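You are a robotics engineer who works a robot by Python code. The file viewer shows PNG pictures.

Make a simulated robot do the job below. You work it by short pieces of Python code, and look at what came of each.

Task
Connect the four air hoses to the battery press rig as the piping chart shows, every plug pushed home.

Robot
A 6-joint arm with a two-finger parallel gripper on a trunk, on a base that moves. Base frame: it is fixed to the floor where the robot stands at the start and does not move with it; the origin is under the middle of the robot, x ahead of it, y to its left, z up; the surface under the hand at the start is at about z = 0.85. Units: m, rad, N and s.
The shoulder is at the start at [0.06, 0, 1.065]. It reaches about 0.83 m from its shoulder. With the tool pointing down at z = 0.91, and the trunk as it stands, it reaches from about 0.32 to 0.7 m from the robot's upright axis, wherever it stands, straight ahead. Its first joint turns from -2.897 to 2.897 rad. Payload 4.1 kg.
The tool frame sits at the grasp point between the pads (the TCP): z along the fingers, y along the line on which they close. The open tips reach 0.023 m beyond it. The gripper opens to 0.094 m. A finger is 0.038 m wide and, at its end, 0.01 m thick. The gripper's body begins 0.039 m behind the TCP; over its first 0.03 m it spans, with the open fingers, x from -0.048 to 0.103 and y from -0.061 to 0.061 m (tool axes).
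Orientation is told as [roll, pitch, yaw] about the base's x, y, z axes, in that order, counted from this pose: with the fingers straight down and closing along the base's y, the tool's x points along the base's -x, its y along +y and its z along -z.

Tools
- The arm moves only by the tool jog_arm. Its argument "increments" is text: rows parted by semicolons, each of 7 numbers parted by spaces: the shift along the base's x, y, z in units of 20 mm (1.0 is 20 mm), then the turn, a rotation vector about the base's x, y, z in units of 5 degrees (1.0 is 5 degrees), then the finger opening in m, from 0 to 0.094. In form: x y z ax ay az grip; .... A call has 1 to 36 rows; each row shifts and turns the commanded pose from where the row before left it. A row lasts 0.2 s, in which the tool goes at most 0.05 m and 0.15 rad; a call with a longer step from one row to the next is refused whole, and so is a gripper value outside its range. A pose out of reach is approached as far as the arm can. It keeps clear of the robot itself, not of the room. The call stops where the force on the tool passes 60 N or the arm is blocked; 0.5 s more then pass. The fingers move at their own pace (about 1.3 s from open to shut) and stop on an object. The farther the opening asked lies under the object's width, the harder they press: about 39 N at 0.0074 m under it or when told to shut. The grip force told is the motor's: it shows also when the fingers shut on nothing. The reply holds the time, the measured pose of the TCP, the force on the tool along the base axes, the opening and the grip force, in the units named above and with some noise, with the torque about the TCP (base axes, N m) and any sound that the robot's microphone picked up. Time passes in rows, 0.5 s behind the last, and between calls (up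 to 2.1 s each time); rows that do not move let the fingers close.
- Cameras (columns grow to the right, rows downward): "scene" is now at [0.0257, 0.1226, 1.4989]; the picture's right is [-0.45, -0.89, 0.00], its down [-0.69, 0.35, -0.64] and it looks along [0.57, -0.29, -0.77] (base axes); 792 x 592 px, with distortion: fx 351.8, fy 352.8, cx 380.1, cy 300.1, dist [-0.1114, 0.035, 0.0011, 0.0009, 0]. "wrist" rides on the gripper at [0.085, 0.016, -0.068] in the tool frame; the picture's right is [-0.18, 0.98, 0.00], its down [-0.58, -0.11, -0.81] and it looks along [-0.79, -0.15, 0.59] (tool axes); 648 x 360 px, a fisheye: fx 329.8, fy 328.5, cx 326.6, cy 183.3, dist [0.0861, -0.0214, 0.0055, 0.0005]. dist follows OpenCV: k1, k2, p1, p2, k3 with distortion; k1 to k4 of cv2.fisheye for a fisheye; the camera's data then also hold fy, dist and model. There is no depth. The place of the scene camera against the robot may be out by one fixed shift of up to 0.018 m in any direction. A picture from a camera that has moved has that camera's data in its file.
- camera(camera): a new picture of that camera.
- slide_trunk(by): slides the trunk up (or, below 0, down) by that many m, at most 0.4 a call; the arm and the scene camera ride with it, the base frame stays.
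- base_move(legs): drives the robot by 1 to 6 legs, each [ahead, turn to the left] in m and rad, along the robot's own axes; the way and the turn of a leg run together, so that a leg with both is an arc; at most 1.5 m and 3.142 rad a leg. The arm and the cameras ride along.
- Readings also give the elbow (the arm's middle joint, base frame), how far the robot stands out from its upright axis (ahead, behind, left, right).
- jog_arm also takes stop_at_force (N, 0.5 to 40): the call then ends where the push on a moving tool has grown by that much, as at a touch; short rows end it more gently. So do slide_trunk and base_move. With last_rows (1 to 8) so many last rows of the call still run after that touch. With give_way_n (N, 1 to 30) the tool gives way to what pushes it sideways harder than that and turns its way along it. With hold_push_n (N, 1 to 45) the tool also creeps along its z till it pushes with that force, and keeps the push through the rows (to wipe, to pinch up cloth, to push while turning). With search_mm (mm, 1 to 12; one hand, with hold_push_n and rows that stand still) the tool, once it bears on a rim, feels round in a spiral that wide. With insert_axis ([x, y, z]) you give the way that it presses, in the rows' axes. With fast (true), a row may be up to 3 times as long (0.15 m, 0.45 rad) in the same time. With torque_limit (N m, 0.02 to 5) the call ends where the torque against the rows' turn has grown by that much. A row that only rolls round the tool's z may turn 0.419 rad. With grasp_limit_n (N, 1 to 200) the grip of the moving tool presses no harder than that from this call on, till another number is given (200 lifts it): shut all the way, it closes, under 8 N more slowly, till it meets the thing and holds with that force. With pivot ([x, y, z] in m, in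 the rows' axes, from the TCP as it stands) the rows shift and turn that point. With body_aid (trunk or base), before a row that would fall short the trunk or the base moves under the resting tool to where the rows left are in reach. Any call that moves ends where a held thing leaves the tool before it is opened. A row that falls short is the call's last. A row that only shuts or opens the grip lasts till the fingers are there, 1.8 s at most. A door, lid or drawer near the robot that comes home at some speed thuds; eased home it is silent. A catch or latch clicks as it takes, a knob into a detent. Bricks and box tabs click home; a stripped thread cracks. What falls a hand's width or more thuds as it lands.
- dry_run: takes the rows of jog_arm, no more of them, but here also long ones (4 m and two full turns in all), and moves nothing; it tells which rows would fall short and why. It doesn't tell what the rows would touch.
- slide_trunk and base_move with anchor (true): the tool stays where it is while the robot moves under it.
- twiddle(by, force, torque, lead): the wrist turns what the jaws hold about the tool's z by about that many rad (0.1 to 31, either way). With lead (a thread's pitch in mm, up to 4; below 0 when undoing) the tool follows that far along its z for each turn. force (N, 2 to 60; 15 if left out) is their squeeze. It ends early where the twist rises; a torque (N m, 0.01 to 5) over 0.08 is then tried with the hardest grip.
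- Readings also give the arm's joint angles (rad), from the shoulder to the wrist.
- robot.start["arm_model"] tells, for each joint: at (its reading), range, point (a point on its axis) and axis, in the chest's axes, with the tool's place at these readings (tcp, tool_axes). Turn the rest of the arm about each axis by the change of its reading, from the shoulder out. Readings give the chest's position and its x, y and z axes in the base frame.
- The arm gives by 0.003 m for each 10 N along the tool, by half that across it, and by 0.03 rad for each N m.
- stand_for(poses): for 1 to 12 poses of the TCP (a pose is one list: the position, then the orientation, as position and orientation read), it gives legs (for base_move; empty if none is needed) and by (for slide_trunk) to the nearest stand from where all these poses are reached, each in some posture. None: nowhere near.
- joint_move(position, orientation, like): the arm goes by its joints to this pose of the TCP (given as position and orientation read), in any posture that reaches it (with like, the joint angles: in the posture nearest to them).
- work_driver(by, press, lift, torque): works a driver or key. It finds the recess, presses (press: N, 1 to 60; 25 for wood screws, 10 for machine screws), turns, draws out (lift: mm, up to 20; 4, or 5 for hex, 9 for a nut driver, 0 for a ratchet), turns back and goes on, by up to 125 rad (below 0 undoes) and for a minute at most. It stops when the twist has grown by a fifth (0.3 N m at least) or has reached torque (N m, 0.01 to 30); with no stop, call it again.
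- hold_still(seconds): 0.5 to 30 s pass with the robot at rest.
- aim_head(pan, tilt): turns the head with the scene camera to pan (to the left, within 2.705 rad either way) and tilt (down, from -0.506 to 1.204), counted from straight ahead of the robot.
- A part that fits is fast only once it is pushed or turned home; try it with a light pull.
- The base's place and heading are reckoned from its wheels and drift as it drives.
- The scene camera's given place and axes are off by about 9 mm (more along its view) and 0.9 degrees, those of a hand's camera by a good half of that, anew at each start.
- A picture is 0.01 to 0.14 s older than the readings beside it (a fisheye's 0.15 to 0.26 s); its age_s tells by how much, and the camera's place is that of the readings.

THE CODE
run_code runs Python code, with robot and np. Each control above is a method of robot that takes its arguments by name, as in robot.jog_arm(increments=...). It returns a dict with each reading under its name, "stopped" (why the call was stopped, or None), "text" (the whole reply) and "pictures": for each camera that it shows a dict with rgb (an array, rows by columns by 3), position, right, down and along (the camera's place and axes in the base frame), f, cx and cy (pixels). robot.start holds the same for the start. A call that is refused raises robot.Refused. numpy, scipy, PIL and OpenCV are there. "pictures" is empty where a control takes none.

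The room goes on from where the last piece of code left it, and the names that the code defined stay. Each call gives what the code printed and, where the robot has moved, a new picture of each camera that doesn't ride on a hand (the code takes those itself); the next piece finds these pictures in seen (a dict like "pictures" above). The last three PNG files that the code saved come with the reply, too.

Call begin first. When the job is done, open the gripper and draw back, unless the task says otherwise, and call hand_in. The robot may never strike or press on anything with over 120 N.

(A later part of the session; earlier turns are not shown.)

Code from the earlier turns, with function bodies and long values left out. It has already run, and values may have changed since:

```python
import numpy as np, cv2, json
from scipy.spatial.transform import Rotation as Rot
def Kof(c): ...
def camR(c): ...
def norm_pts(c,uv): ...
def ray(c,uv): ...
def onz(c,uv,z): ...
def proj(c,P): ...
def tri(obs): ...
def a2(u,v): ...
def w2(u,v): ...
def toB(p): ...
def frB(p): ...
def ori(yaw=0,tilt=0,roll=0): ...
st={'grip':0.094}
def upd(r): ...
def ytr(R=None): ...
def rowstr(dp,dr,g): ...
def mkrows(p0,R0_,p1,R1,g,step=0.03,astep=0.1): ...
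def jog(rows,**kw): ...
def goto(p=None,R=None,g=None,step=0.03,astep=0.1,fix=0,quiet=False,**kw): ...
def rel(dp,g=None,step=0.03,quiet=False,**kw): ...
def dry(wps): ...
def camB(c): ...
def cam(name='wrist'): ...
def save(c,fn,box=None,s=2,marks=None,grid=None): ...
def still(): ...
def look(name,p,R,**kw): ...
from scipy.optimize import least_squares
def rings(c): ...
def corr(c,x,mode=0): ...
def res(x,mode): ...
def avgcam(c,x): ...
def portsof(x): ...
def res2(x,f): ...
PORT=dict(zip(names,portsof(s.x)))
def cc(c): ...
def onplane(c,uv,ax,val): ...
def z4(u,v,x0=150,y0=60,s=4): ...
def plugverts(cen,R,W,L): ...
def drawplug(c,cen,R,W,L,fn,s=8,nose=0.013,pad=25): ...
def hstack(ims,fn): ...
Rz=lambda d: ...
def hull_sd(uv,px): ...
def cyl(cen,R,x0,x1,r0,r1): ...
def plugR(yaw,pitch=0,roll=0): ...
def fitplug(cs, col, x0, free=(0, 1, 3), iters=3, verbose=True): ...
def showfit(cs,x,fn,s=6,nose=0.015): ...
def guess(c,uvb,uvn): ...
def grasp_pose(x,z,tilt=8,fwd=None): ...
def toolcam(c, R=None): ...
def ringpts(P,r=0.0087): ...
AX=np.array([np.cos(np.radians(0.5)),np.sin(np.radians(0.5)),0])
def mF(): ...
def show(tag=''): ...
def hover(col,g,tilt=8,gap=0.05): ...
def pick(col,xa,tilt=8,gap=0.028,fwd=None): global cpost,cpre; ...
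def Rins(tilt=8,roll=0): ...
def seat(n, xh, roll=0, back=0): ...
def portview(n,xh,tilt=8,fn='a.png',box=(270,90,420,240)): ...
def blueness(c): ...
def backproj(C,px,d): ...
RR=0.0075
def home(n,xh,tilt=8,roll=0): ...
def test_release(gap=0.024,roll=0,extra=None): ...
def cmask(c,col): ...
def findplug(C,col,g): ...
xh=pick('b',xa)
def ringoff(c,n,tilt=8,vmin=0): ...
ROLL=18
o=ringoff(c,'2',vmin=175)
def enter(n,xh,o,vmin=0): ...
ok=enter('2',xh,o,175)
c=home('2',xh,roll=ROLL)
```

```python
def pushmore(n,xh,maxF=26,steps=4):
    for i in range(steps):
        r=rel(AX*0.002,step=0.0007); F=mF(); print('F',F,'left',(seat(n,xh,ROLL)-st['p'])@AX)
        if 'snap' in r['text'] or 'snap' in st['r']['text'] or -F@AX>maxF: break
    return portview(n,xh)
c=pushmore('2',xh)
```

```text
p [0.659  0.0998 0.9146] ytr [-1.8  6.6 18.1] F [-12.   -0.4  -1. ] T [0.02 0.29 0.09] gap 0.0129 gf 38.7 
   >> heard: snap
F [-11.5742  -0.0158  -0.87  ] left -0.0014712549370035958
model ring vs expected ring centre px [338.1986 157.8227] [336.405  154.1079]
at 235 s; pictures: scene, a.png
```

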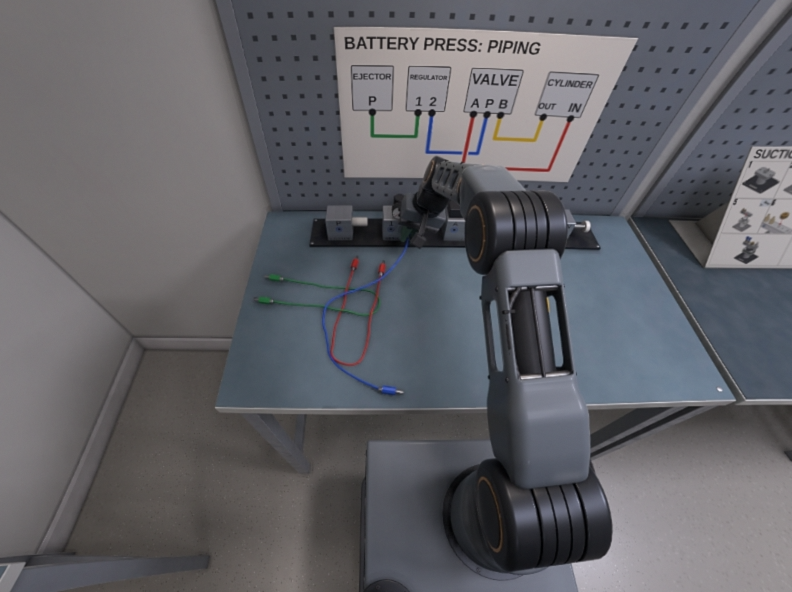

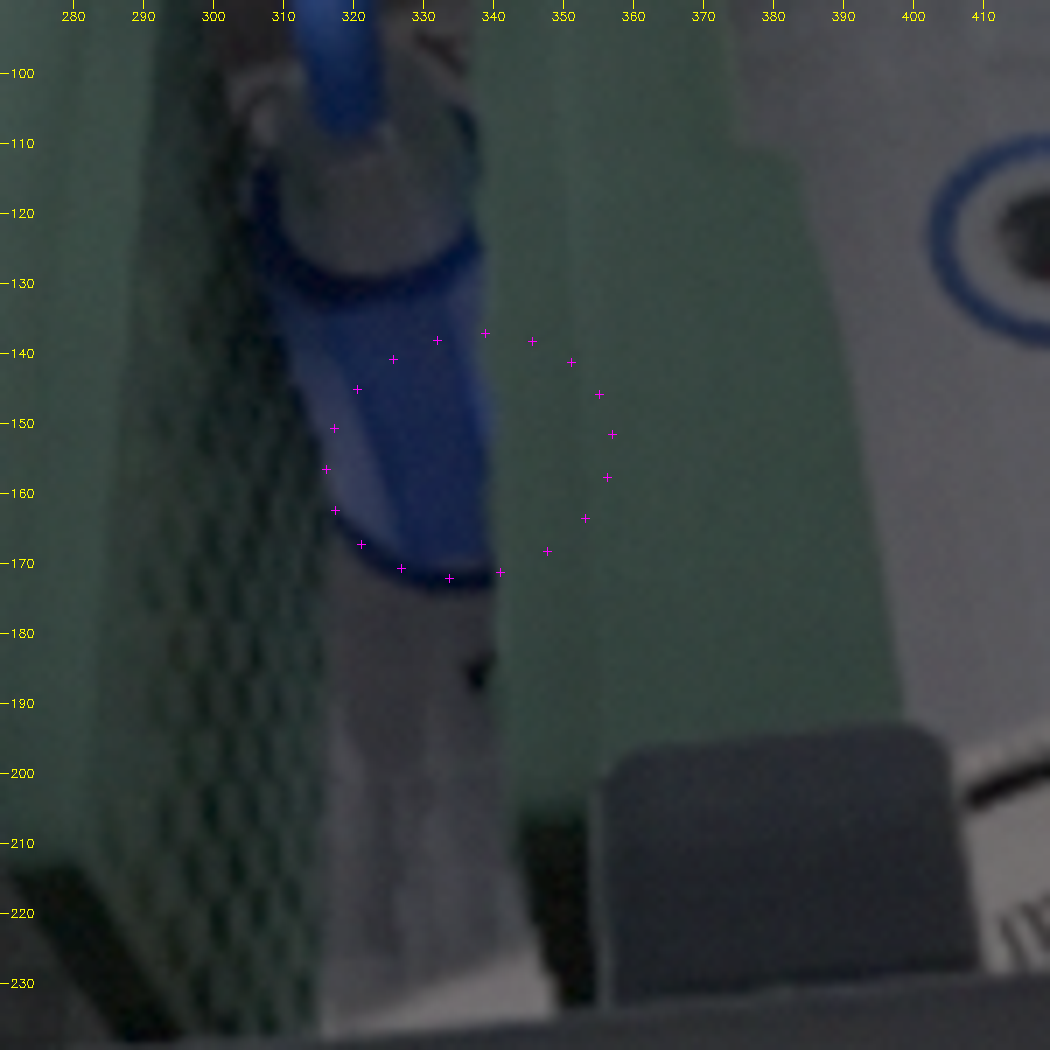

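```python
def bottom():
    p0=st['p'].copy(); rel(AX*0.002,step=0.0007,quiet=True); print('bottom check F',mF(),'advance',(st['p']-p0)@AX)
bottom()
if test_release(roll=ROLL):
    goto([0.50,0.10,0.98],ori(-40,8),quiet=True,g=0.05)
    S=cam('scene'); g=guess(S,(387,390),(402,393)); g[0]+=3;g[1]+=4; print(g)
    print(dry([grasp_pose(g,0.96),grasp_pose(g,0.875)]))
    goto(*grasp_pose(g,0.96),quiet=True)
    xa=hover('b',g)
```

```text
bottom check F [-11.8585   0.0596   1.58  ] advance 0.001221952388138253
pull [ 5.1421  0.2636 -2.93  ] moved [-0.0002  0.0002 -0.0004]
eased [ 2.7633 -0.026  -2.83  ]
 p [0.66  0.101 0.916] ytr [-2.2  7.6 18.2] F [ 0.6  0.1 -0.1] T [ 0.03 -0.02  0.01] gap 0.0238 gf 0.1 
 p [0.6282 0.0859 0.9592] ytr [-2.2  7.6 18.2] F [ 0.5 -0.7 -0.4] T [-0.02 -0.02  0.01] gap 0.0238 gf 0.2 
[np.float64(279.33615614366505), np.float64(158.21980606043357), 857.3, np.float64(-101.80693163949606), 0, 0, 14, 26]
every row is in reach
hv p [0.2834 0.1785 0.9177] ytr [-101.5    7.8   -0.1] F [0.3 1.  0.8] T [ 0.01  0.   -0.05] gap 0.0498 gf 0.1 
fit [279.09 155.39 857.3  -98.33   0.     8.13  14.    26.  ] rms 0.119
at 253 s; pictures: scene, b.png, a.png
```

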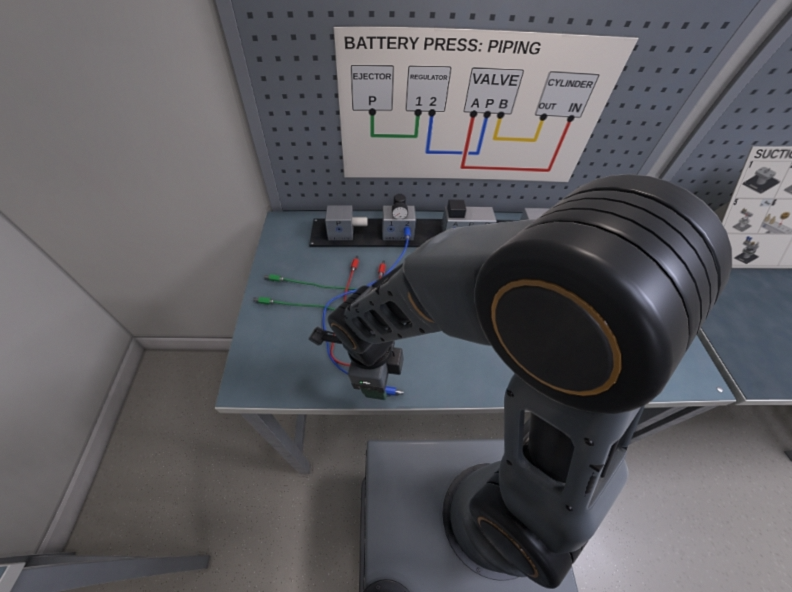

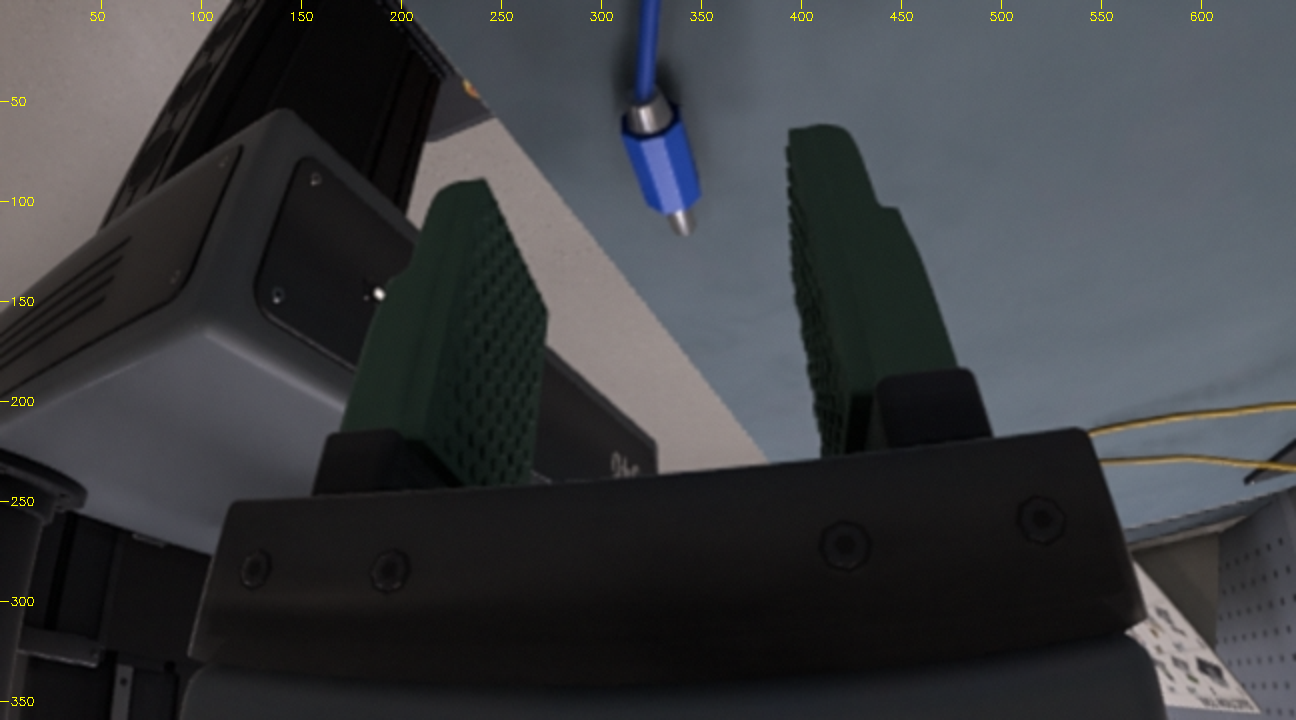

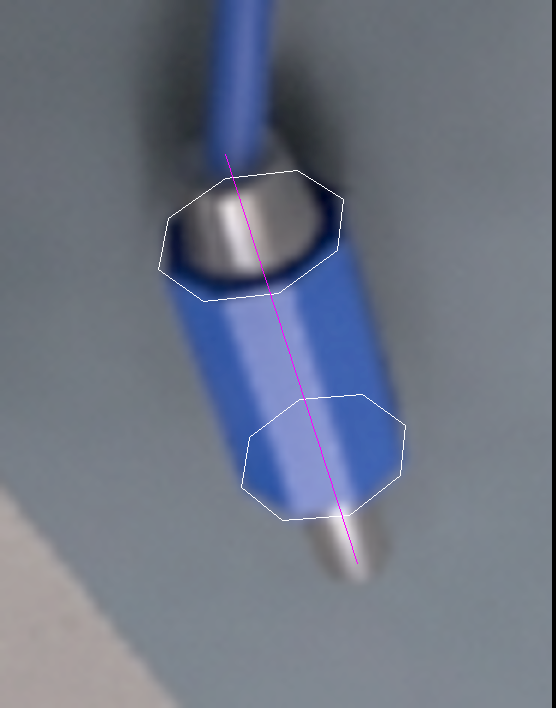

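```python
FWD=0.0155
xh=pick('b',xa)
```

```text
low p [0.2822 0.1702 0.8892] ytr [-98.   8.   0.] F [ 0.2  0.1 -0.6] T [-0.02 -0.01 -0.02] gap 0.0337 gf 0.0 
fit [279.89 153.48 857.3  -98.44   0.     8.83  14.    26.  ] rms 0.131
 p [0.2814 0.1708 0.8759] ytr [-98.5   8.   -0.1] F [ 1.1 -0.1  0.1] T [ 0.    0.   -0.02] gap 0.0276 gf 0.0 STOP stopped in row 9: the force on the tool changed by as much as was aske
 p [0.2818 0.1695 0.8769] ytr [-98.5   8.   -0.1] F [-0.  -1.1 -0.1] T [-0.02  0.02  0.02] gap 0.0125 gf 38.6 
fit [ 14.14   1.28 -18.4   -0.55   0.     7.18  14.    26.  ] rms 0.123
at 260 s; pictures: scene, a.png
```

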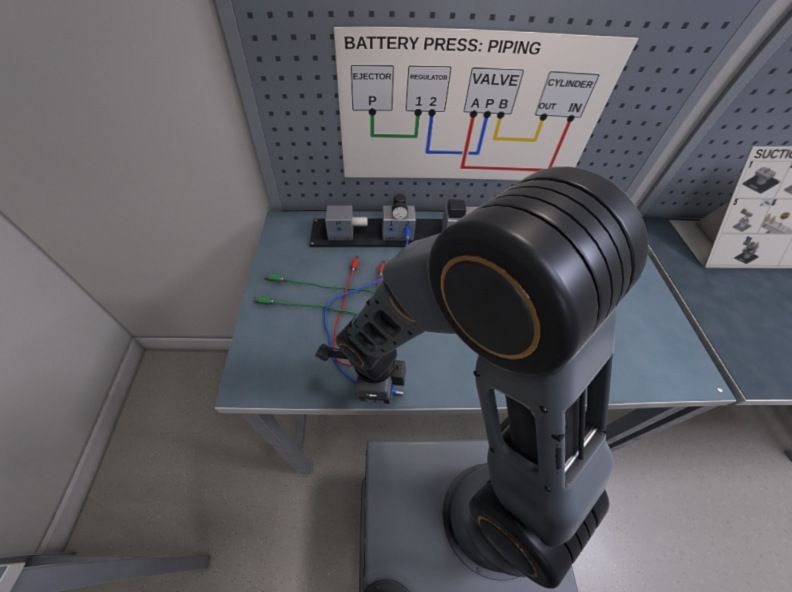

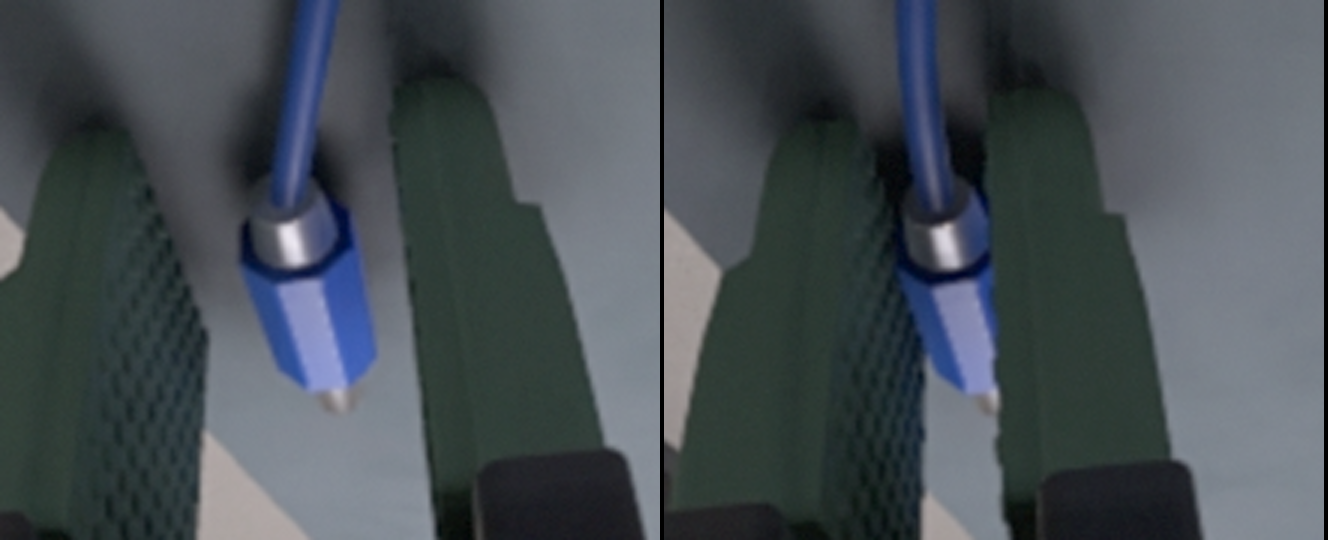

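```python
xh[0]=13.5; ROLL=0
print(dry([(st['p']+[0,0,0.08],st['R']),([0.36,0.03,0.96],ori(-95,8)),([0.35,-0.24,0.95],ori(-90,8))]))
rel([0,0,0.08],step=0.012,quiet=True)
goto([0.36,0.03,0.96],ori(-95,8),step=0.012,astep=0.08)
goto([0.35,-0.23,0.95],ori(-90,8),step=0.012,astep=0.08,stop_at_force=3)
```

```text
every row is in reach
 p [0.3611 0.0325 0.9608] ytr [-95.2   7.9   0.1] F [-0.5 -0.1 -0.5] T [-0.02  0.02  0.01] gap 0.0125 gf 39.1 
 p [ 0.3508 -0.2315  0.9482] ytr [-90.1   8.4  -0.4] F [ 0.5 -0.6 -0.9] T [-0.03  0.03 -0.02] gap 0.0125 gf 38.2
at 276 s; pictures: scene
```

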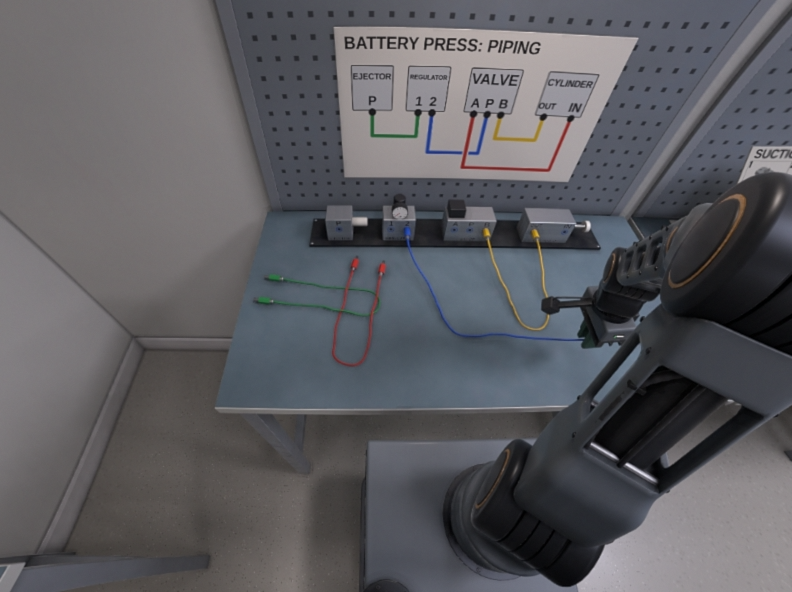

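```python
goto([0.46,-0.16,0.95],ori(-50,8),step=0.012,astep=0.08,quiet=True)
goto([0.55,-0.06,0.94],ori(-10,8),step=0.012,astep=0.08,quiet=True)
goto(seat('P',xh,ROLL,0.06),Rins(8,ROLL),step=0.012,astep=0.08)
goto(seat('P',xh,ROLL,0.022),Rins(8,ROLL),step=0.005,stop_at_force=5); still(); show()
c=portview('P',xh); o=ringoff(c,'P',vmin=175); save(c,'b.png')
```

```text
p [ 0.5991 -0.0546  0.916 ] ytr [0.7 8.  0. ] F [ 0.2 -0.5 -0.6] T [ 0.03 -0.03 -0.04] gap 0.0125 gf 38.9 
 p [ 0.6382 -0.0565  0.9178] ytr [0.7 7.9 0. ] F [ 0.2 -0.  -0.4] T [ 0.02 -0.   -0.02] gap 0.0125 gf 38.9 
 p [ 0.6381 -0.0566  0.918 ] ytr [0.7 8.  0. ] F [-0.3  0.2  0. ] T [ 0.02  0.01 -0.04] gap 0.0125 gf 38.7 
model ring vs expected ring centre px [345.5928 177.459 ] [343.5891 178.8095]
ring offset mm (hand y,z) [ 1.11 -0.04] n 106 d 0.0477 kinematic [21.6  1.8 -0.4]
at 286 s; pictures: scene, a.png, b.png
```

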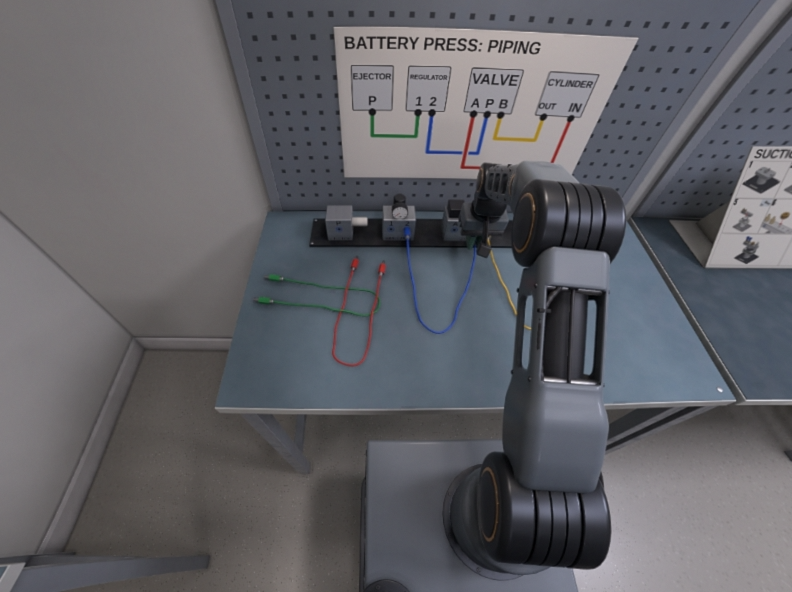

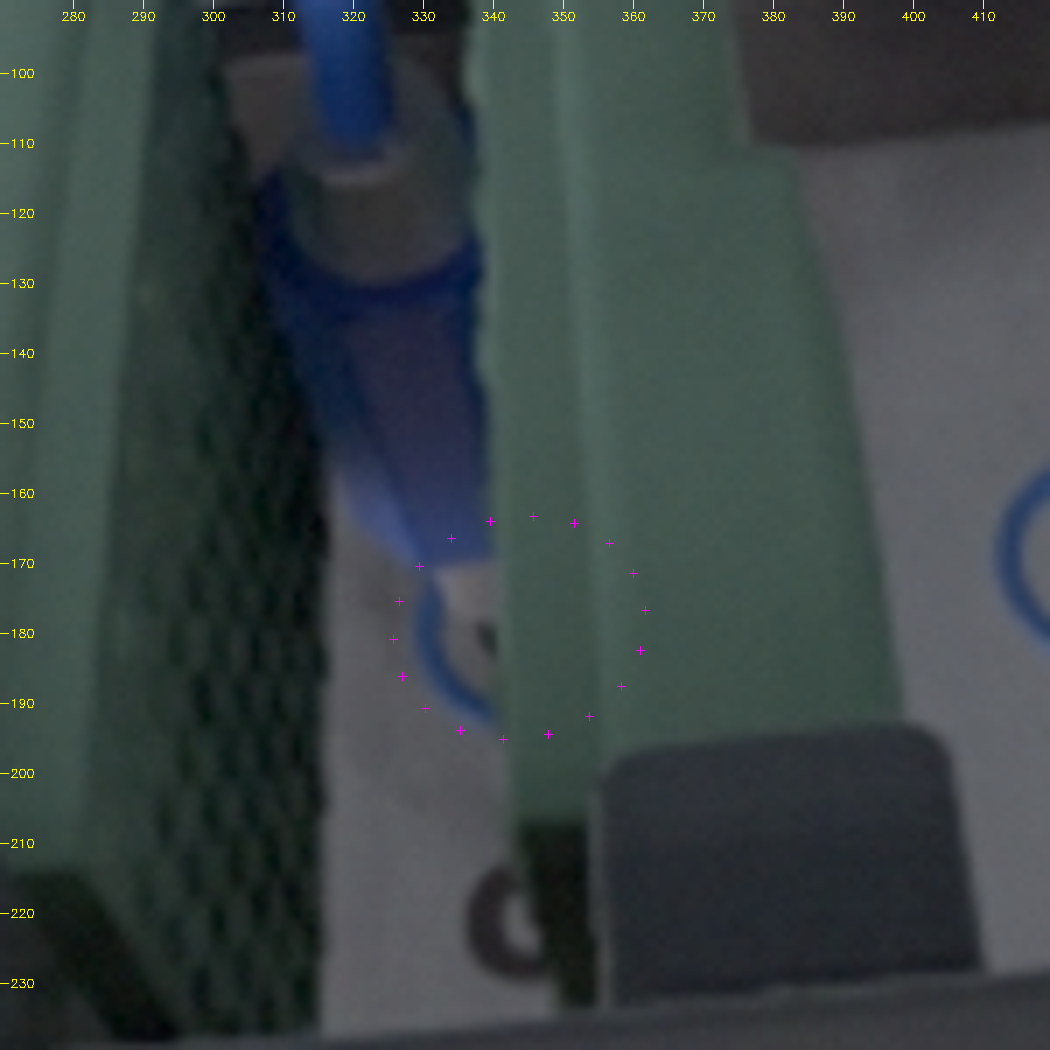

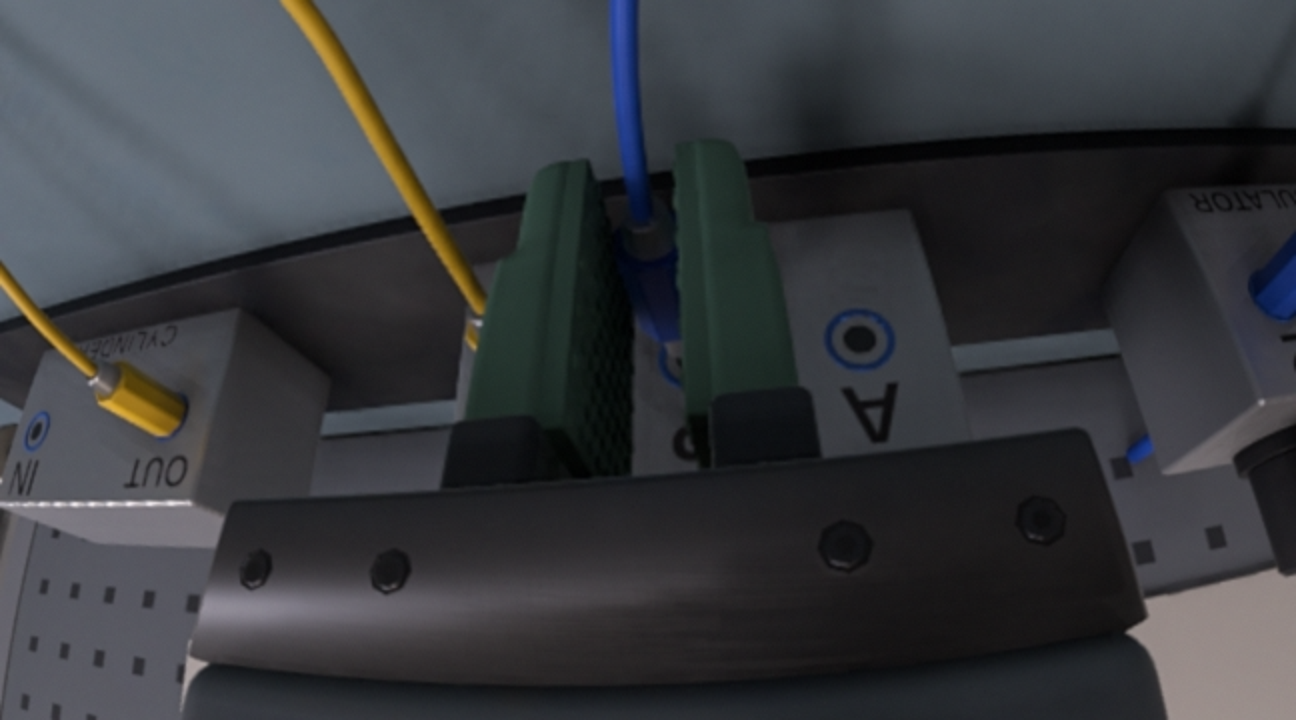

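```python
def drive_home(n,xh,maxF=26):
    left=(seat(n,xh,ROLL)-st['p'])@AX
    r=rel(AX*(left+0.004),step=0.0007,stop_at_force=22); snap='snap' in r['text']; F=mF()
    print('F',F,'left',(seat(n,xh,ROLL)-st['p'])@AX)
    for i in range(8):
        if snap and -F@AX>16.5: break
        if -F@AX>maxF: break
        r=rel(AX*0.0015,step=0.0005,quiet=True); F=mF(); s_='snap' in r['text'] or 'snap' in st['r']['text']; snap|=s_
        print('F',F,'left',round((seat(n,xh,ROLL)-st['p'])@AX,4),'T',st['T'].round(2),'SNAP' if s_ else '')
    portview(n,xh); return snap
ok=enter('P',xh,o,175); print(ok)
if ok: print('snap',drive_home('P',xh))
```

```text
model ring vs expected ring centre px [342.9073 175.2641] [342.8668 176.3173]
ring offset mm (hand y,z) [ 0.06 -0.38] n 104 d 0.0452 kinematic [19.1 -0.9 -0.7]
 p [ 0.6516 -0.0555  0.918 ] ytr [0.7 8.1 0. ] F [ 2.4  0.7 -0.6] T [ 0.02 -0.   -0.01] gap 0.0125 gf 38.6 STOP stopped in row 12: the force on the tool changed by as much as was ask
F [ 2.4471  0.5071 -0.08  ] left 0.008114131617791596
model ring vs expected ring centre px [339.5319 164.3423] [339.4696 164.6219]
True
 p [ 0.6552 -0.0535  0.9172] ytr [ 0.6  7.1 -0. ] F [-14.6   0.4  -0.4] T [0.01 0.25 0.06] gap 0.0125 gf 38.8 
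F [-14.379    0.3789  -0.18  ] left 0.004465046977921541
F [-11.8187   0.0958   0.43  ] left 0.0012 T [0.02 0.19 0.  ] SNAP
F [-13.4728  -0.1049   0.97  ] left -0.0001 T [0.01 0.2  0.02] 
F [-15.5658   0.3845  -0.76  ] left -0.0003 T [-0.    0.23 -0.01] 
F [-21.5813   0.6597   1.54  ] left -0.0003 T [-0.02  0.26  0.02] 
model ring vs expected ring centre px [337.2835 157.5364] [336.5534 154.6161]
snap True
at 301 s; pictures: scene, a.png
```

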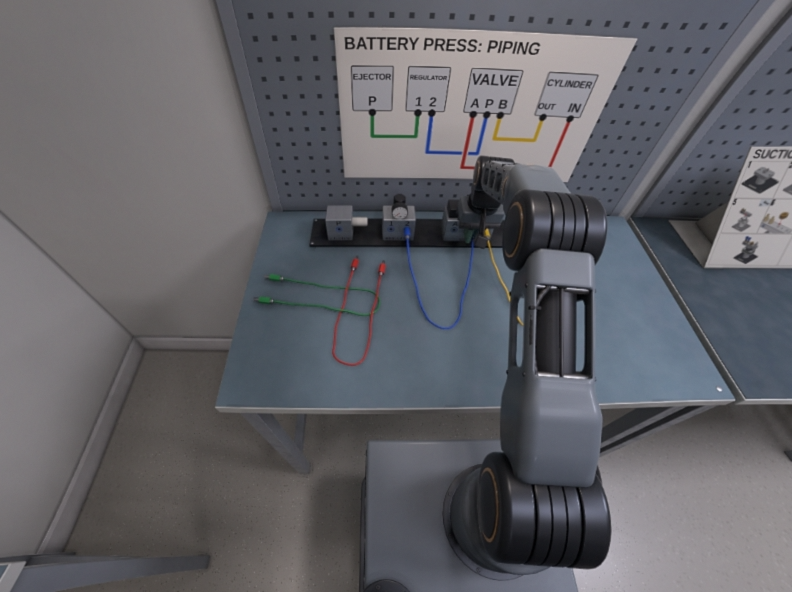

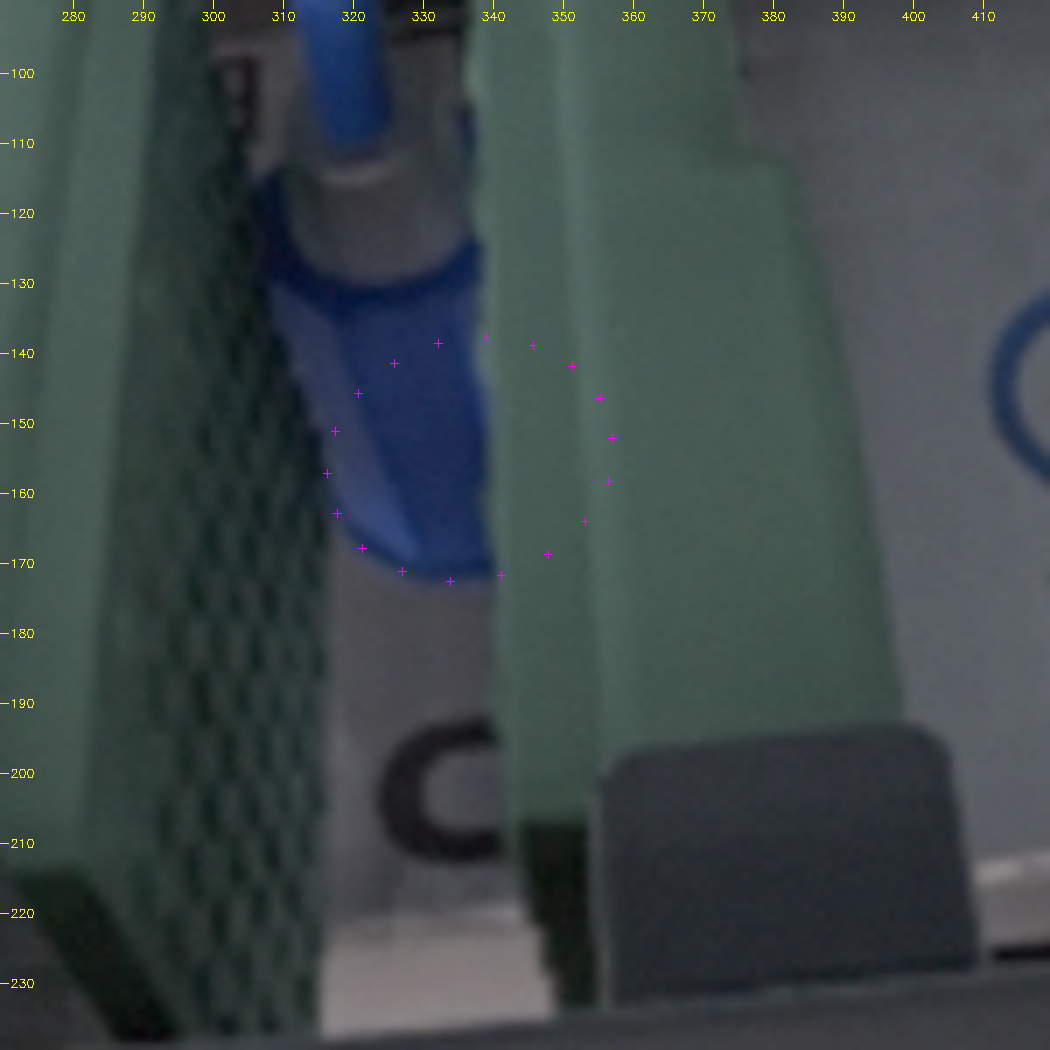

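```python
if test_release():
    ROLL=18; up=Rot.from_euler('x',ROLL,degrees=True).apply([0,0,1.])
    tgt=np.array([0.6575,0.1003,0.9160])
    goto([0.61,0.05,0.97],Rins(8,10),quiet=True,g=0.03)
    goto(tgt-AX*0.025+up*0.035,Rins(8,ROLL),quiet=True)
    goto(tgt-AX*0.012,Rins(8,ROLL),step=0.005,stop_at_force=4)
    goto(tgt,Rins(8,ROLL),step=0.003,stop_at_force=4); still()
    c=cam(); xq=fitplug([toolcam(c)],'b',[14,0,-18.4,0,0,0,14,26],free=(0,1,3)); 
    c=portview('2',xh)
```

```text
pull [ 5.377  0.063 -2.8  ] moved [-0.0004  0.0001 -0.0007]
eased [ 2.6793  0.1135 -0.51  ]
 p [ 0.6597 -0.0557  0.9182] ytr [ 0.6  8.1 -0.1] F [ 1.2 -0.7  0. ] T [-0.    0.01  0.  ] gap 0.0238 gf 0.1 
 p [ 0.6266 -0.0539  0.9625] ytr [ 0.6  8.1 -0.1] F [-0.1 -0.3  0.6] T [-0.01  0.01 -0.02] gap 0.0238 gf 0.1 
 p [0.6472 0.1006 0.9144] ytr [-2.   7.7 18.2] F [ 0.7  0.2 -0.2] T [ 0.01 -0.03 -0.01] gap 0.0296 gf 0.0 
 p [0.658  0.1005 0.9188] ytr [-2.   7.7 18.2] F [ 0.1 -0.9 -0.3] T [ 0.01 -0.01 -0.02] gap 0.0296 gf 0.1 
fit [ 14.49  -0.79 -18.4    0.47   0.     0.    14.    26.  ] rms 0.160
model ring vs expected ring centre px [333.3885 154.2462] [336.8171 155.5196]
at 317 s; pictures: scene, a.png
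```

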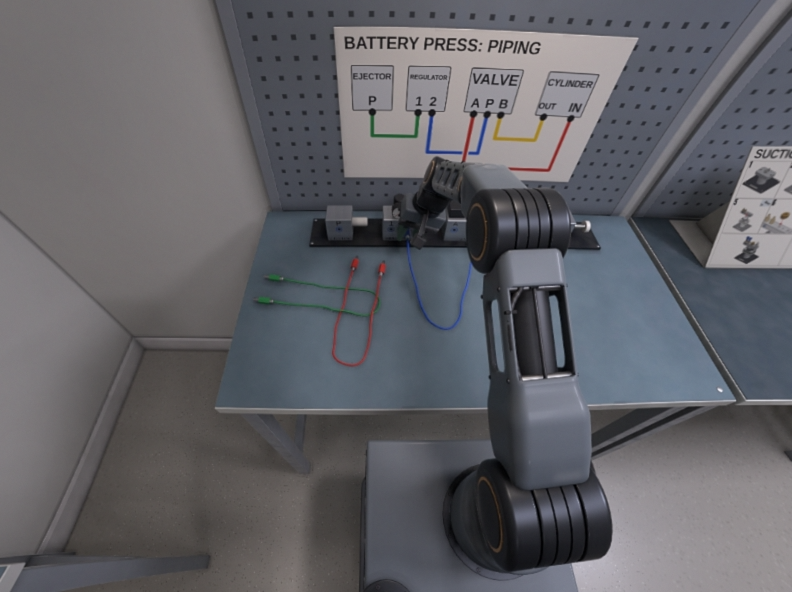

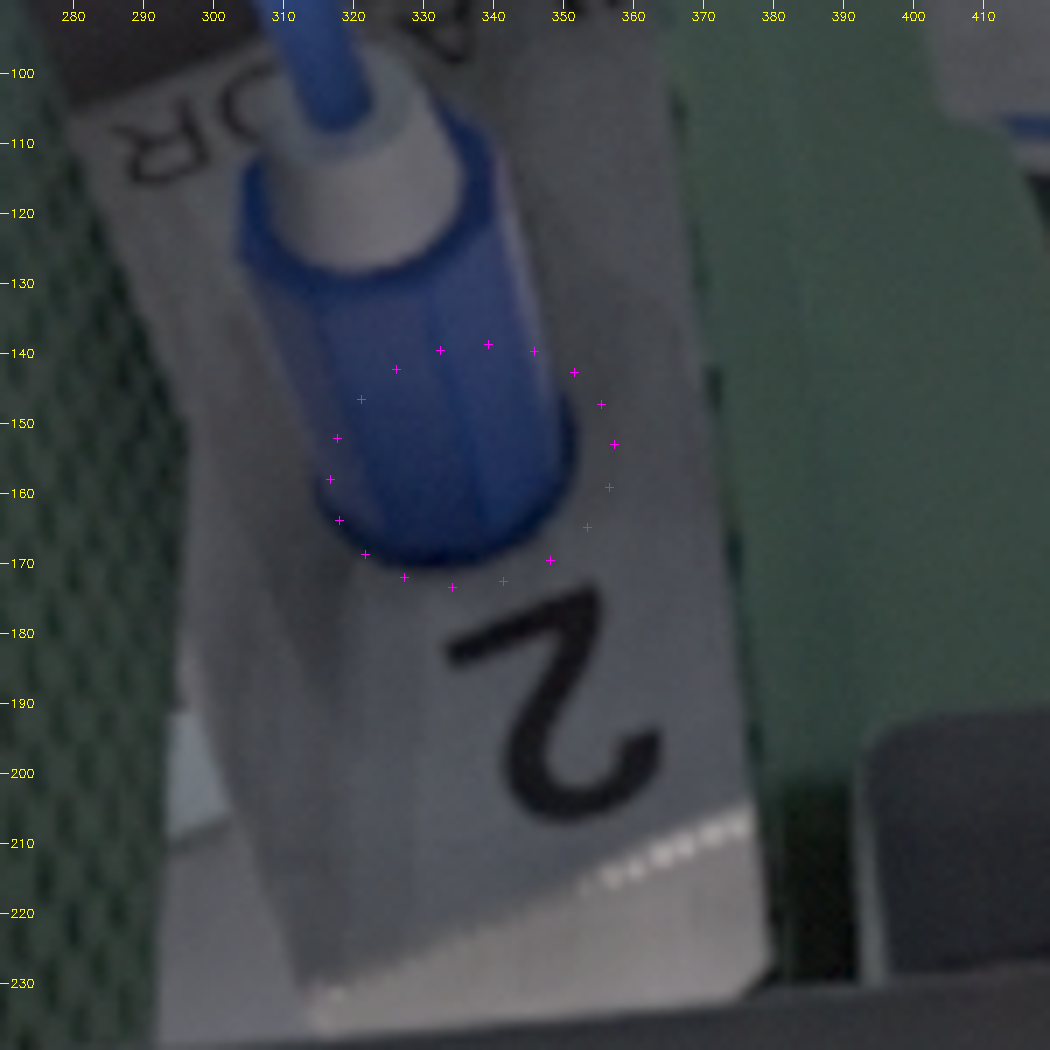

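```python
Rl=Rot.from_euler('x',ROLL,degrees=True).as_matrix()
rel(Rl@np.array([0,-0.0011,-0.002]),quiet=True)
rel([0,0,0],g=0.0); print(mF()); p0=st['p'].copy()
for i in range(7):
    rel(AX*0.0015,step=0.0005,quiet=True); F=mF(); print(F,(st['p']-p0)*1000)
    if -F@AX>17: break
c=portview('2',xh)
test_release(roll=ROLL)
goto([0.55,0.12,0.98],ori(-5,8),g=0.05)
```

```text
p [0.6564 0.1    0.9151] ytr [-2.   7.7 18.2] F [-0.8 -1.1  0.5] T [-0.01  0.02  0.  ] gap 0.0128 gf 38.1 
[-0.2971 -0.5484 -0.15  ]
[-5.3034 -0.804  -0.16  ] [ 0.1286 -0.0587  0.2   ]
[-7.5071 -0.6761  0.02  ] [ 0.2223 -0.0238  0.3   ]
[-13.4977  -0.9253   1.62  ] [ 0.2573 -0.1175  0.3   ]
[-16.1487  -0.9428   1.5   ] [0.7734 0.5019 0.8   ]
[-21.6492  -1.3615   2.21  ] [0.902  0.4432 0.9   ]
model ring vs expected ring centre px [335.5368 159.3706] [336.9995 156.1447]
pull [ 2.8577 -0.2789  0.23  ] moved [-0.0003  0.0002 -0.0005]
eased [-0.4413 -0.6769 -0.11  ]
 p [0.6571 0.1008 0.9154] ytr [-1.9  7.7 18.2] F [0.4 0.6 0.7] T [-0.01  0.01 -0.04] gap 0.0239 gf 0.1 
 p [0.6269 0.0862 0.9584] ytr [-2.   7.8 18.3] F [-0.7 -0.1  0.5] T [-0.04  0.01  0.02] gap 0.0239 gf 0.1 
 p [0.5488 0.1209 0.9796] ytr [-5.3  7.9 -0.1] F [0.  0.8 0. ] T [ 0.   -0.04  0.02] gap 0.0496 gf 0.0
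at 336 s; pictures: scene, a.png
```

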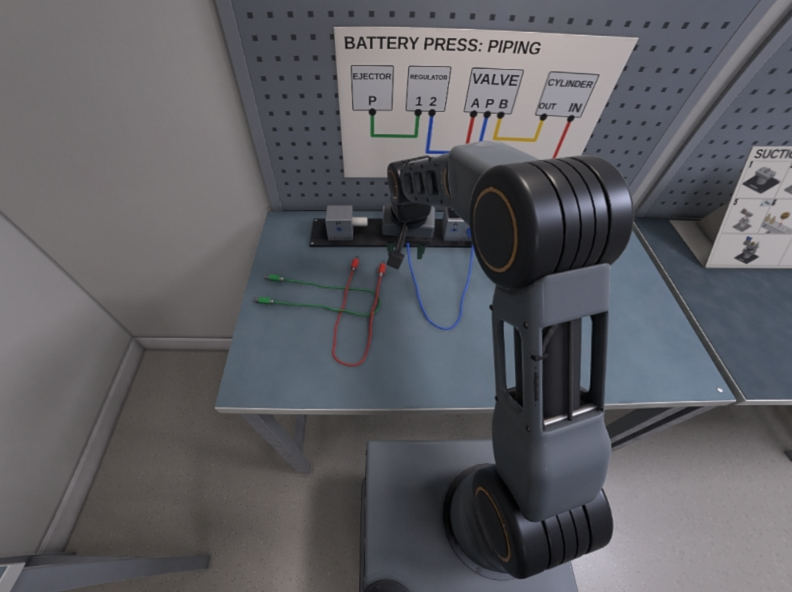

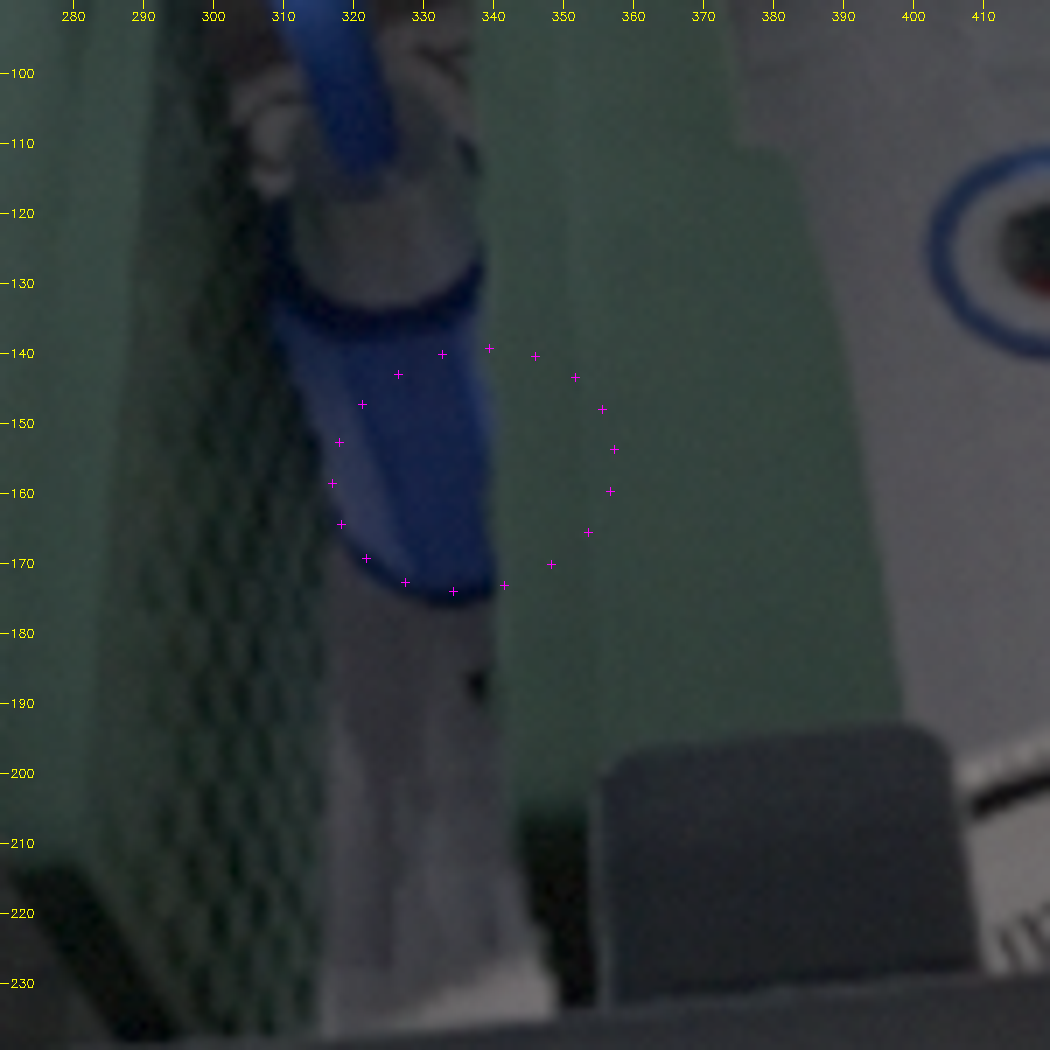

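```python
ROLL=0
g=np.array([588,167,857.3,-10,0,0,14,26.])
print(dry([grasp_pose(g,0.92),grasp_pose(g,0.875),([0.45,0.08,0.93],ori(-50,8)),([0.34,-0.045,0.93],ori(-90,8)),([0.34,-0.045,0.875],ori(-90,8))]))
xa=hover('r',g)
```

```text
every row is in reach
hv p [0.5684 0.1692 0.9175] ytr [-10.3   7.7   0.2] F [-0.1  0.1 -0.4] T [-0.04  0.01 -0.01] gap 0.0496 gf 0.1 
fit [587.49 167.83 857.3  -10.32   0.    11.15  14.    26.  ] rms 0.071
at 338 s; pictures: scene, b.png, a.png
```

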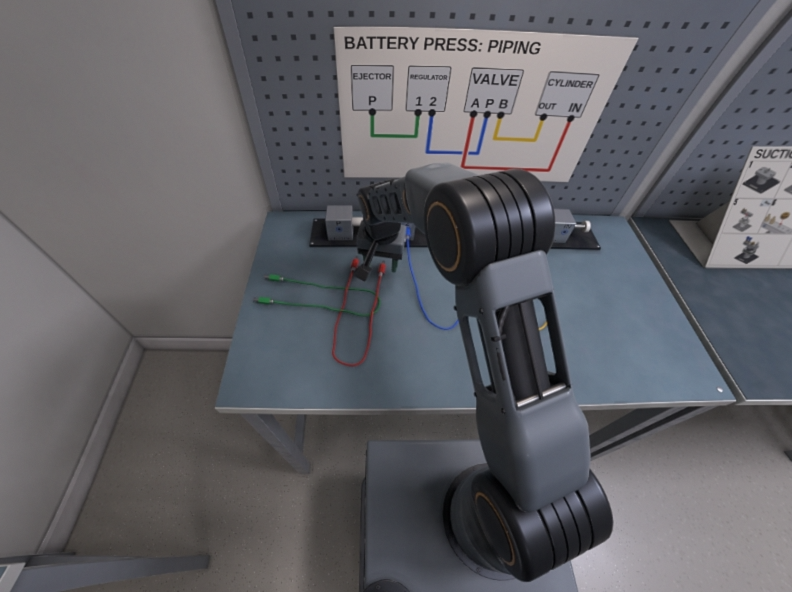

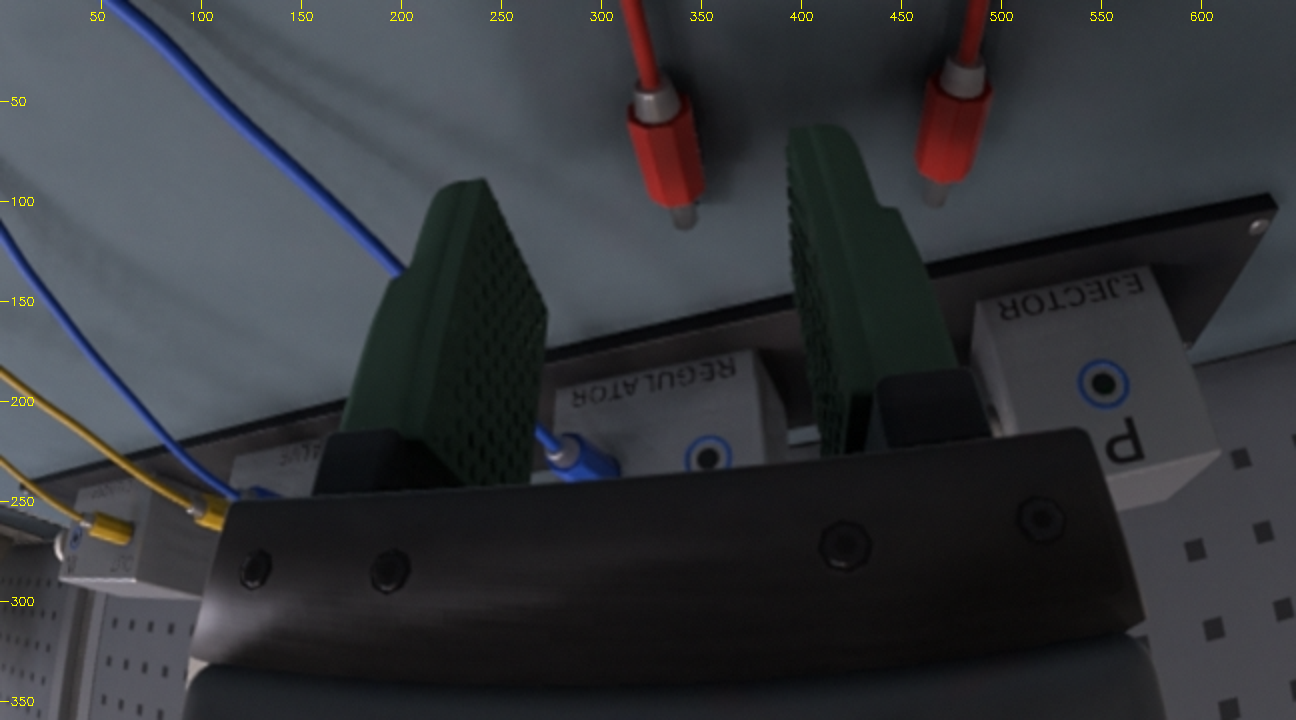

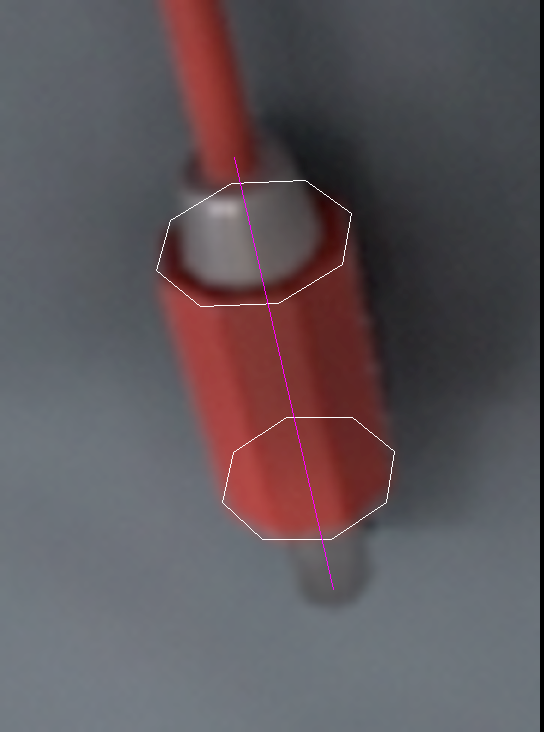

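```python
FWD=0.015
xh=pick('r',xa)
def putdown(p,yaw,gap=0.026):
    goto([p[0],p[1],0.883],ori(yaw,8),step=0.008,quiet=True)
    r=rel([0,0,-0.011],step=0.0007,stop_at_force=3,quiet=True)
    rel([0,0,0.0004],quiet=True); rel([0,0,0],g=gap,quiet=True); still(); c=cam()
    rel([0,0,0.045],step=0.01); return c
if xh is not None and 0.011<st['r']['finger_gap']<0.0145:
    rel([-0.01,0,0.08],step=0.012,quiet=True)
    goto([0.52,0.07,0.96],ori(-40,8),step=0.012,astep=0.08,quiet=True)
    goto([0.44,0.0,0.95],ori(-65,8),step=0.012,astep=0.08,quiet=True)
    goto([0.335,-0.045,0.92],ori(-90,8),step=0.012,astep=0.08)
```

```text
low p [0.5756 0.1702 0.8891] ytr [-10.4   7.8  -0.3] F [0.2 0.3 0.2] T [ 0.   -0.04 -0.03] gap 0.0338 gf 0.0 
fit [588.86 167.97 857.3  -10.56   0.    -2.44  14.    26.  ] rms 0.077
 p [0.571  0.1728 0.8756] ytr [-10.4   8.1   0.1] F [0.9 1.  0.5] T [-0.02  0.02  0.  ] gap 0.0282 gf 0.0 STOP stopped in row 12: the force on the tool changed by as much as was ask
 p [0.5708 0.1727 0.8776] ytr [-10.4   8.1   0.1] F [-0.3 -0.4  0.1] T [-0.02  0.02  0.  ] gap 0.0128 gf 38.7 
fit [ 17.62  -0.88 -18.4    0.49   0.    -3.77  14.    26.  ] rms 0.102
 p [ 0.3361 -0.0454  0.92  ] ytr [-89.9   8.1   0.1] F [ 0.1 -0.1 -0.4] T [-0.02 -0.02  0.02] gap 0.0128 gf 39.0
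at 355 s; pictures: scene, a.png
```

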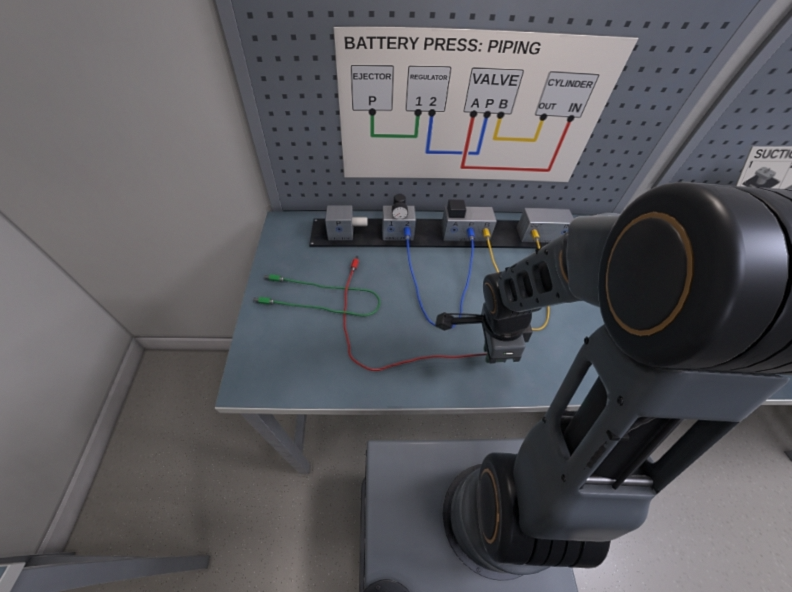

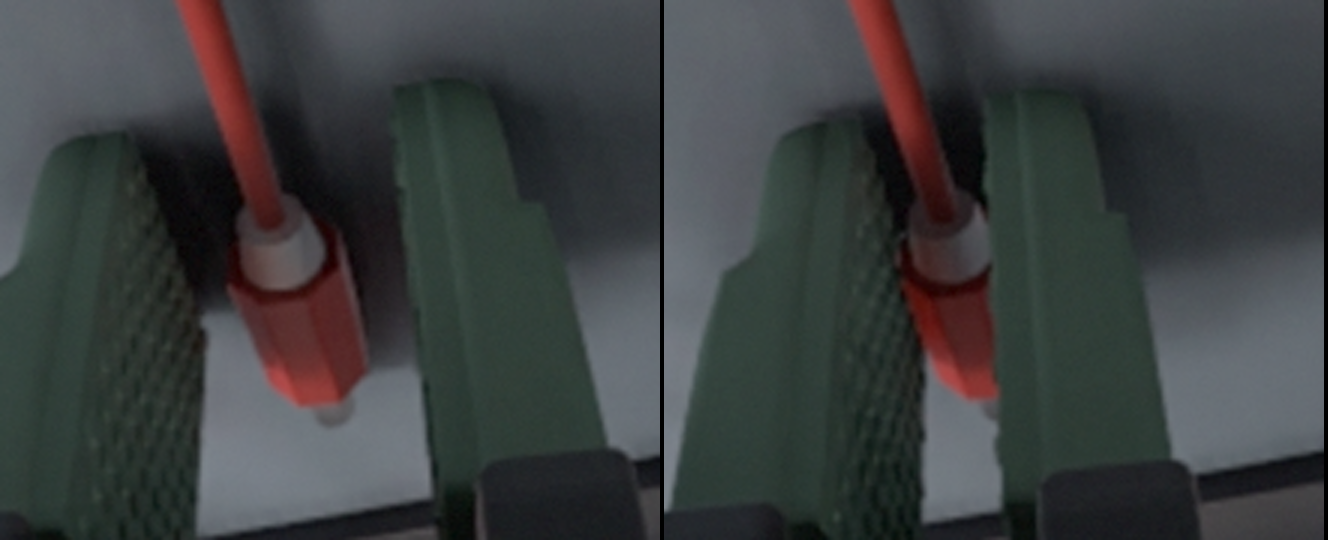

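```python
c=putdown([0.335,-0.045],-90); save(c,'a.png')
goto([0.42,0.15,1.0],ori(-30,0),g=0.094,quiet=True)
c=look('wv',[0.47,0.31,0.99],ori(0,-18)); save(c,'b.png',grid=50)
```

```text
p [ 0.335  -0.0449  0.8765] ytr [-89.9   8.    0.1] F [ 0.6 -0.8  0.6] T [-0.04  0.03  0.  ] gap 0.0128 gf 39.3 STOP stopped in row 12: the force on the tool changed by as much as was ask
 p [ 0.3348 -0.0448  0.9217] ytr [-89.9   8.    0.1] F [ 0.5 -0.3  0.8] T [0.02 0.02 0.  ] gap 0.0259 gf 0.1 
wv p [0.4702 0.3109 0.9905] ytr [ -0.5 -18.2   0.2] F [0.2 0.7 0.3] T [ 0.01 -0.05 -0.02] gap 0.094 gf 0.0
at 369 s; pictures: scene, a.png, b.png
```

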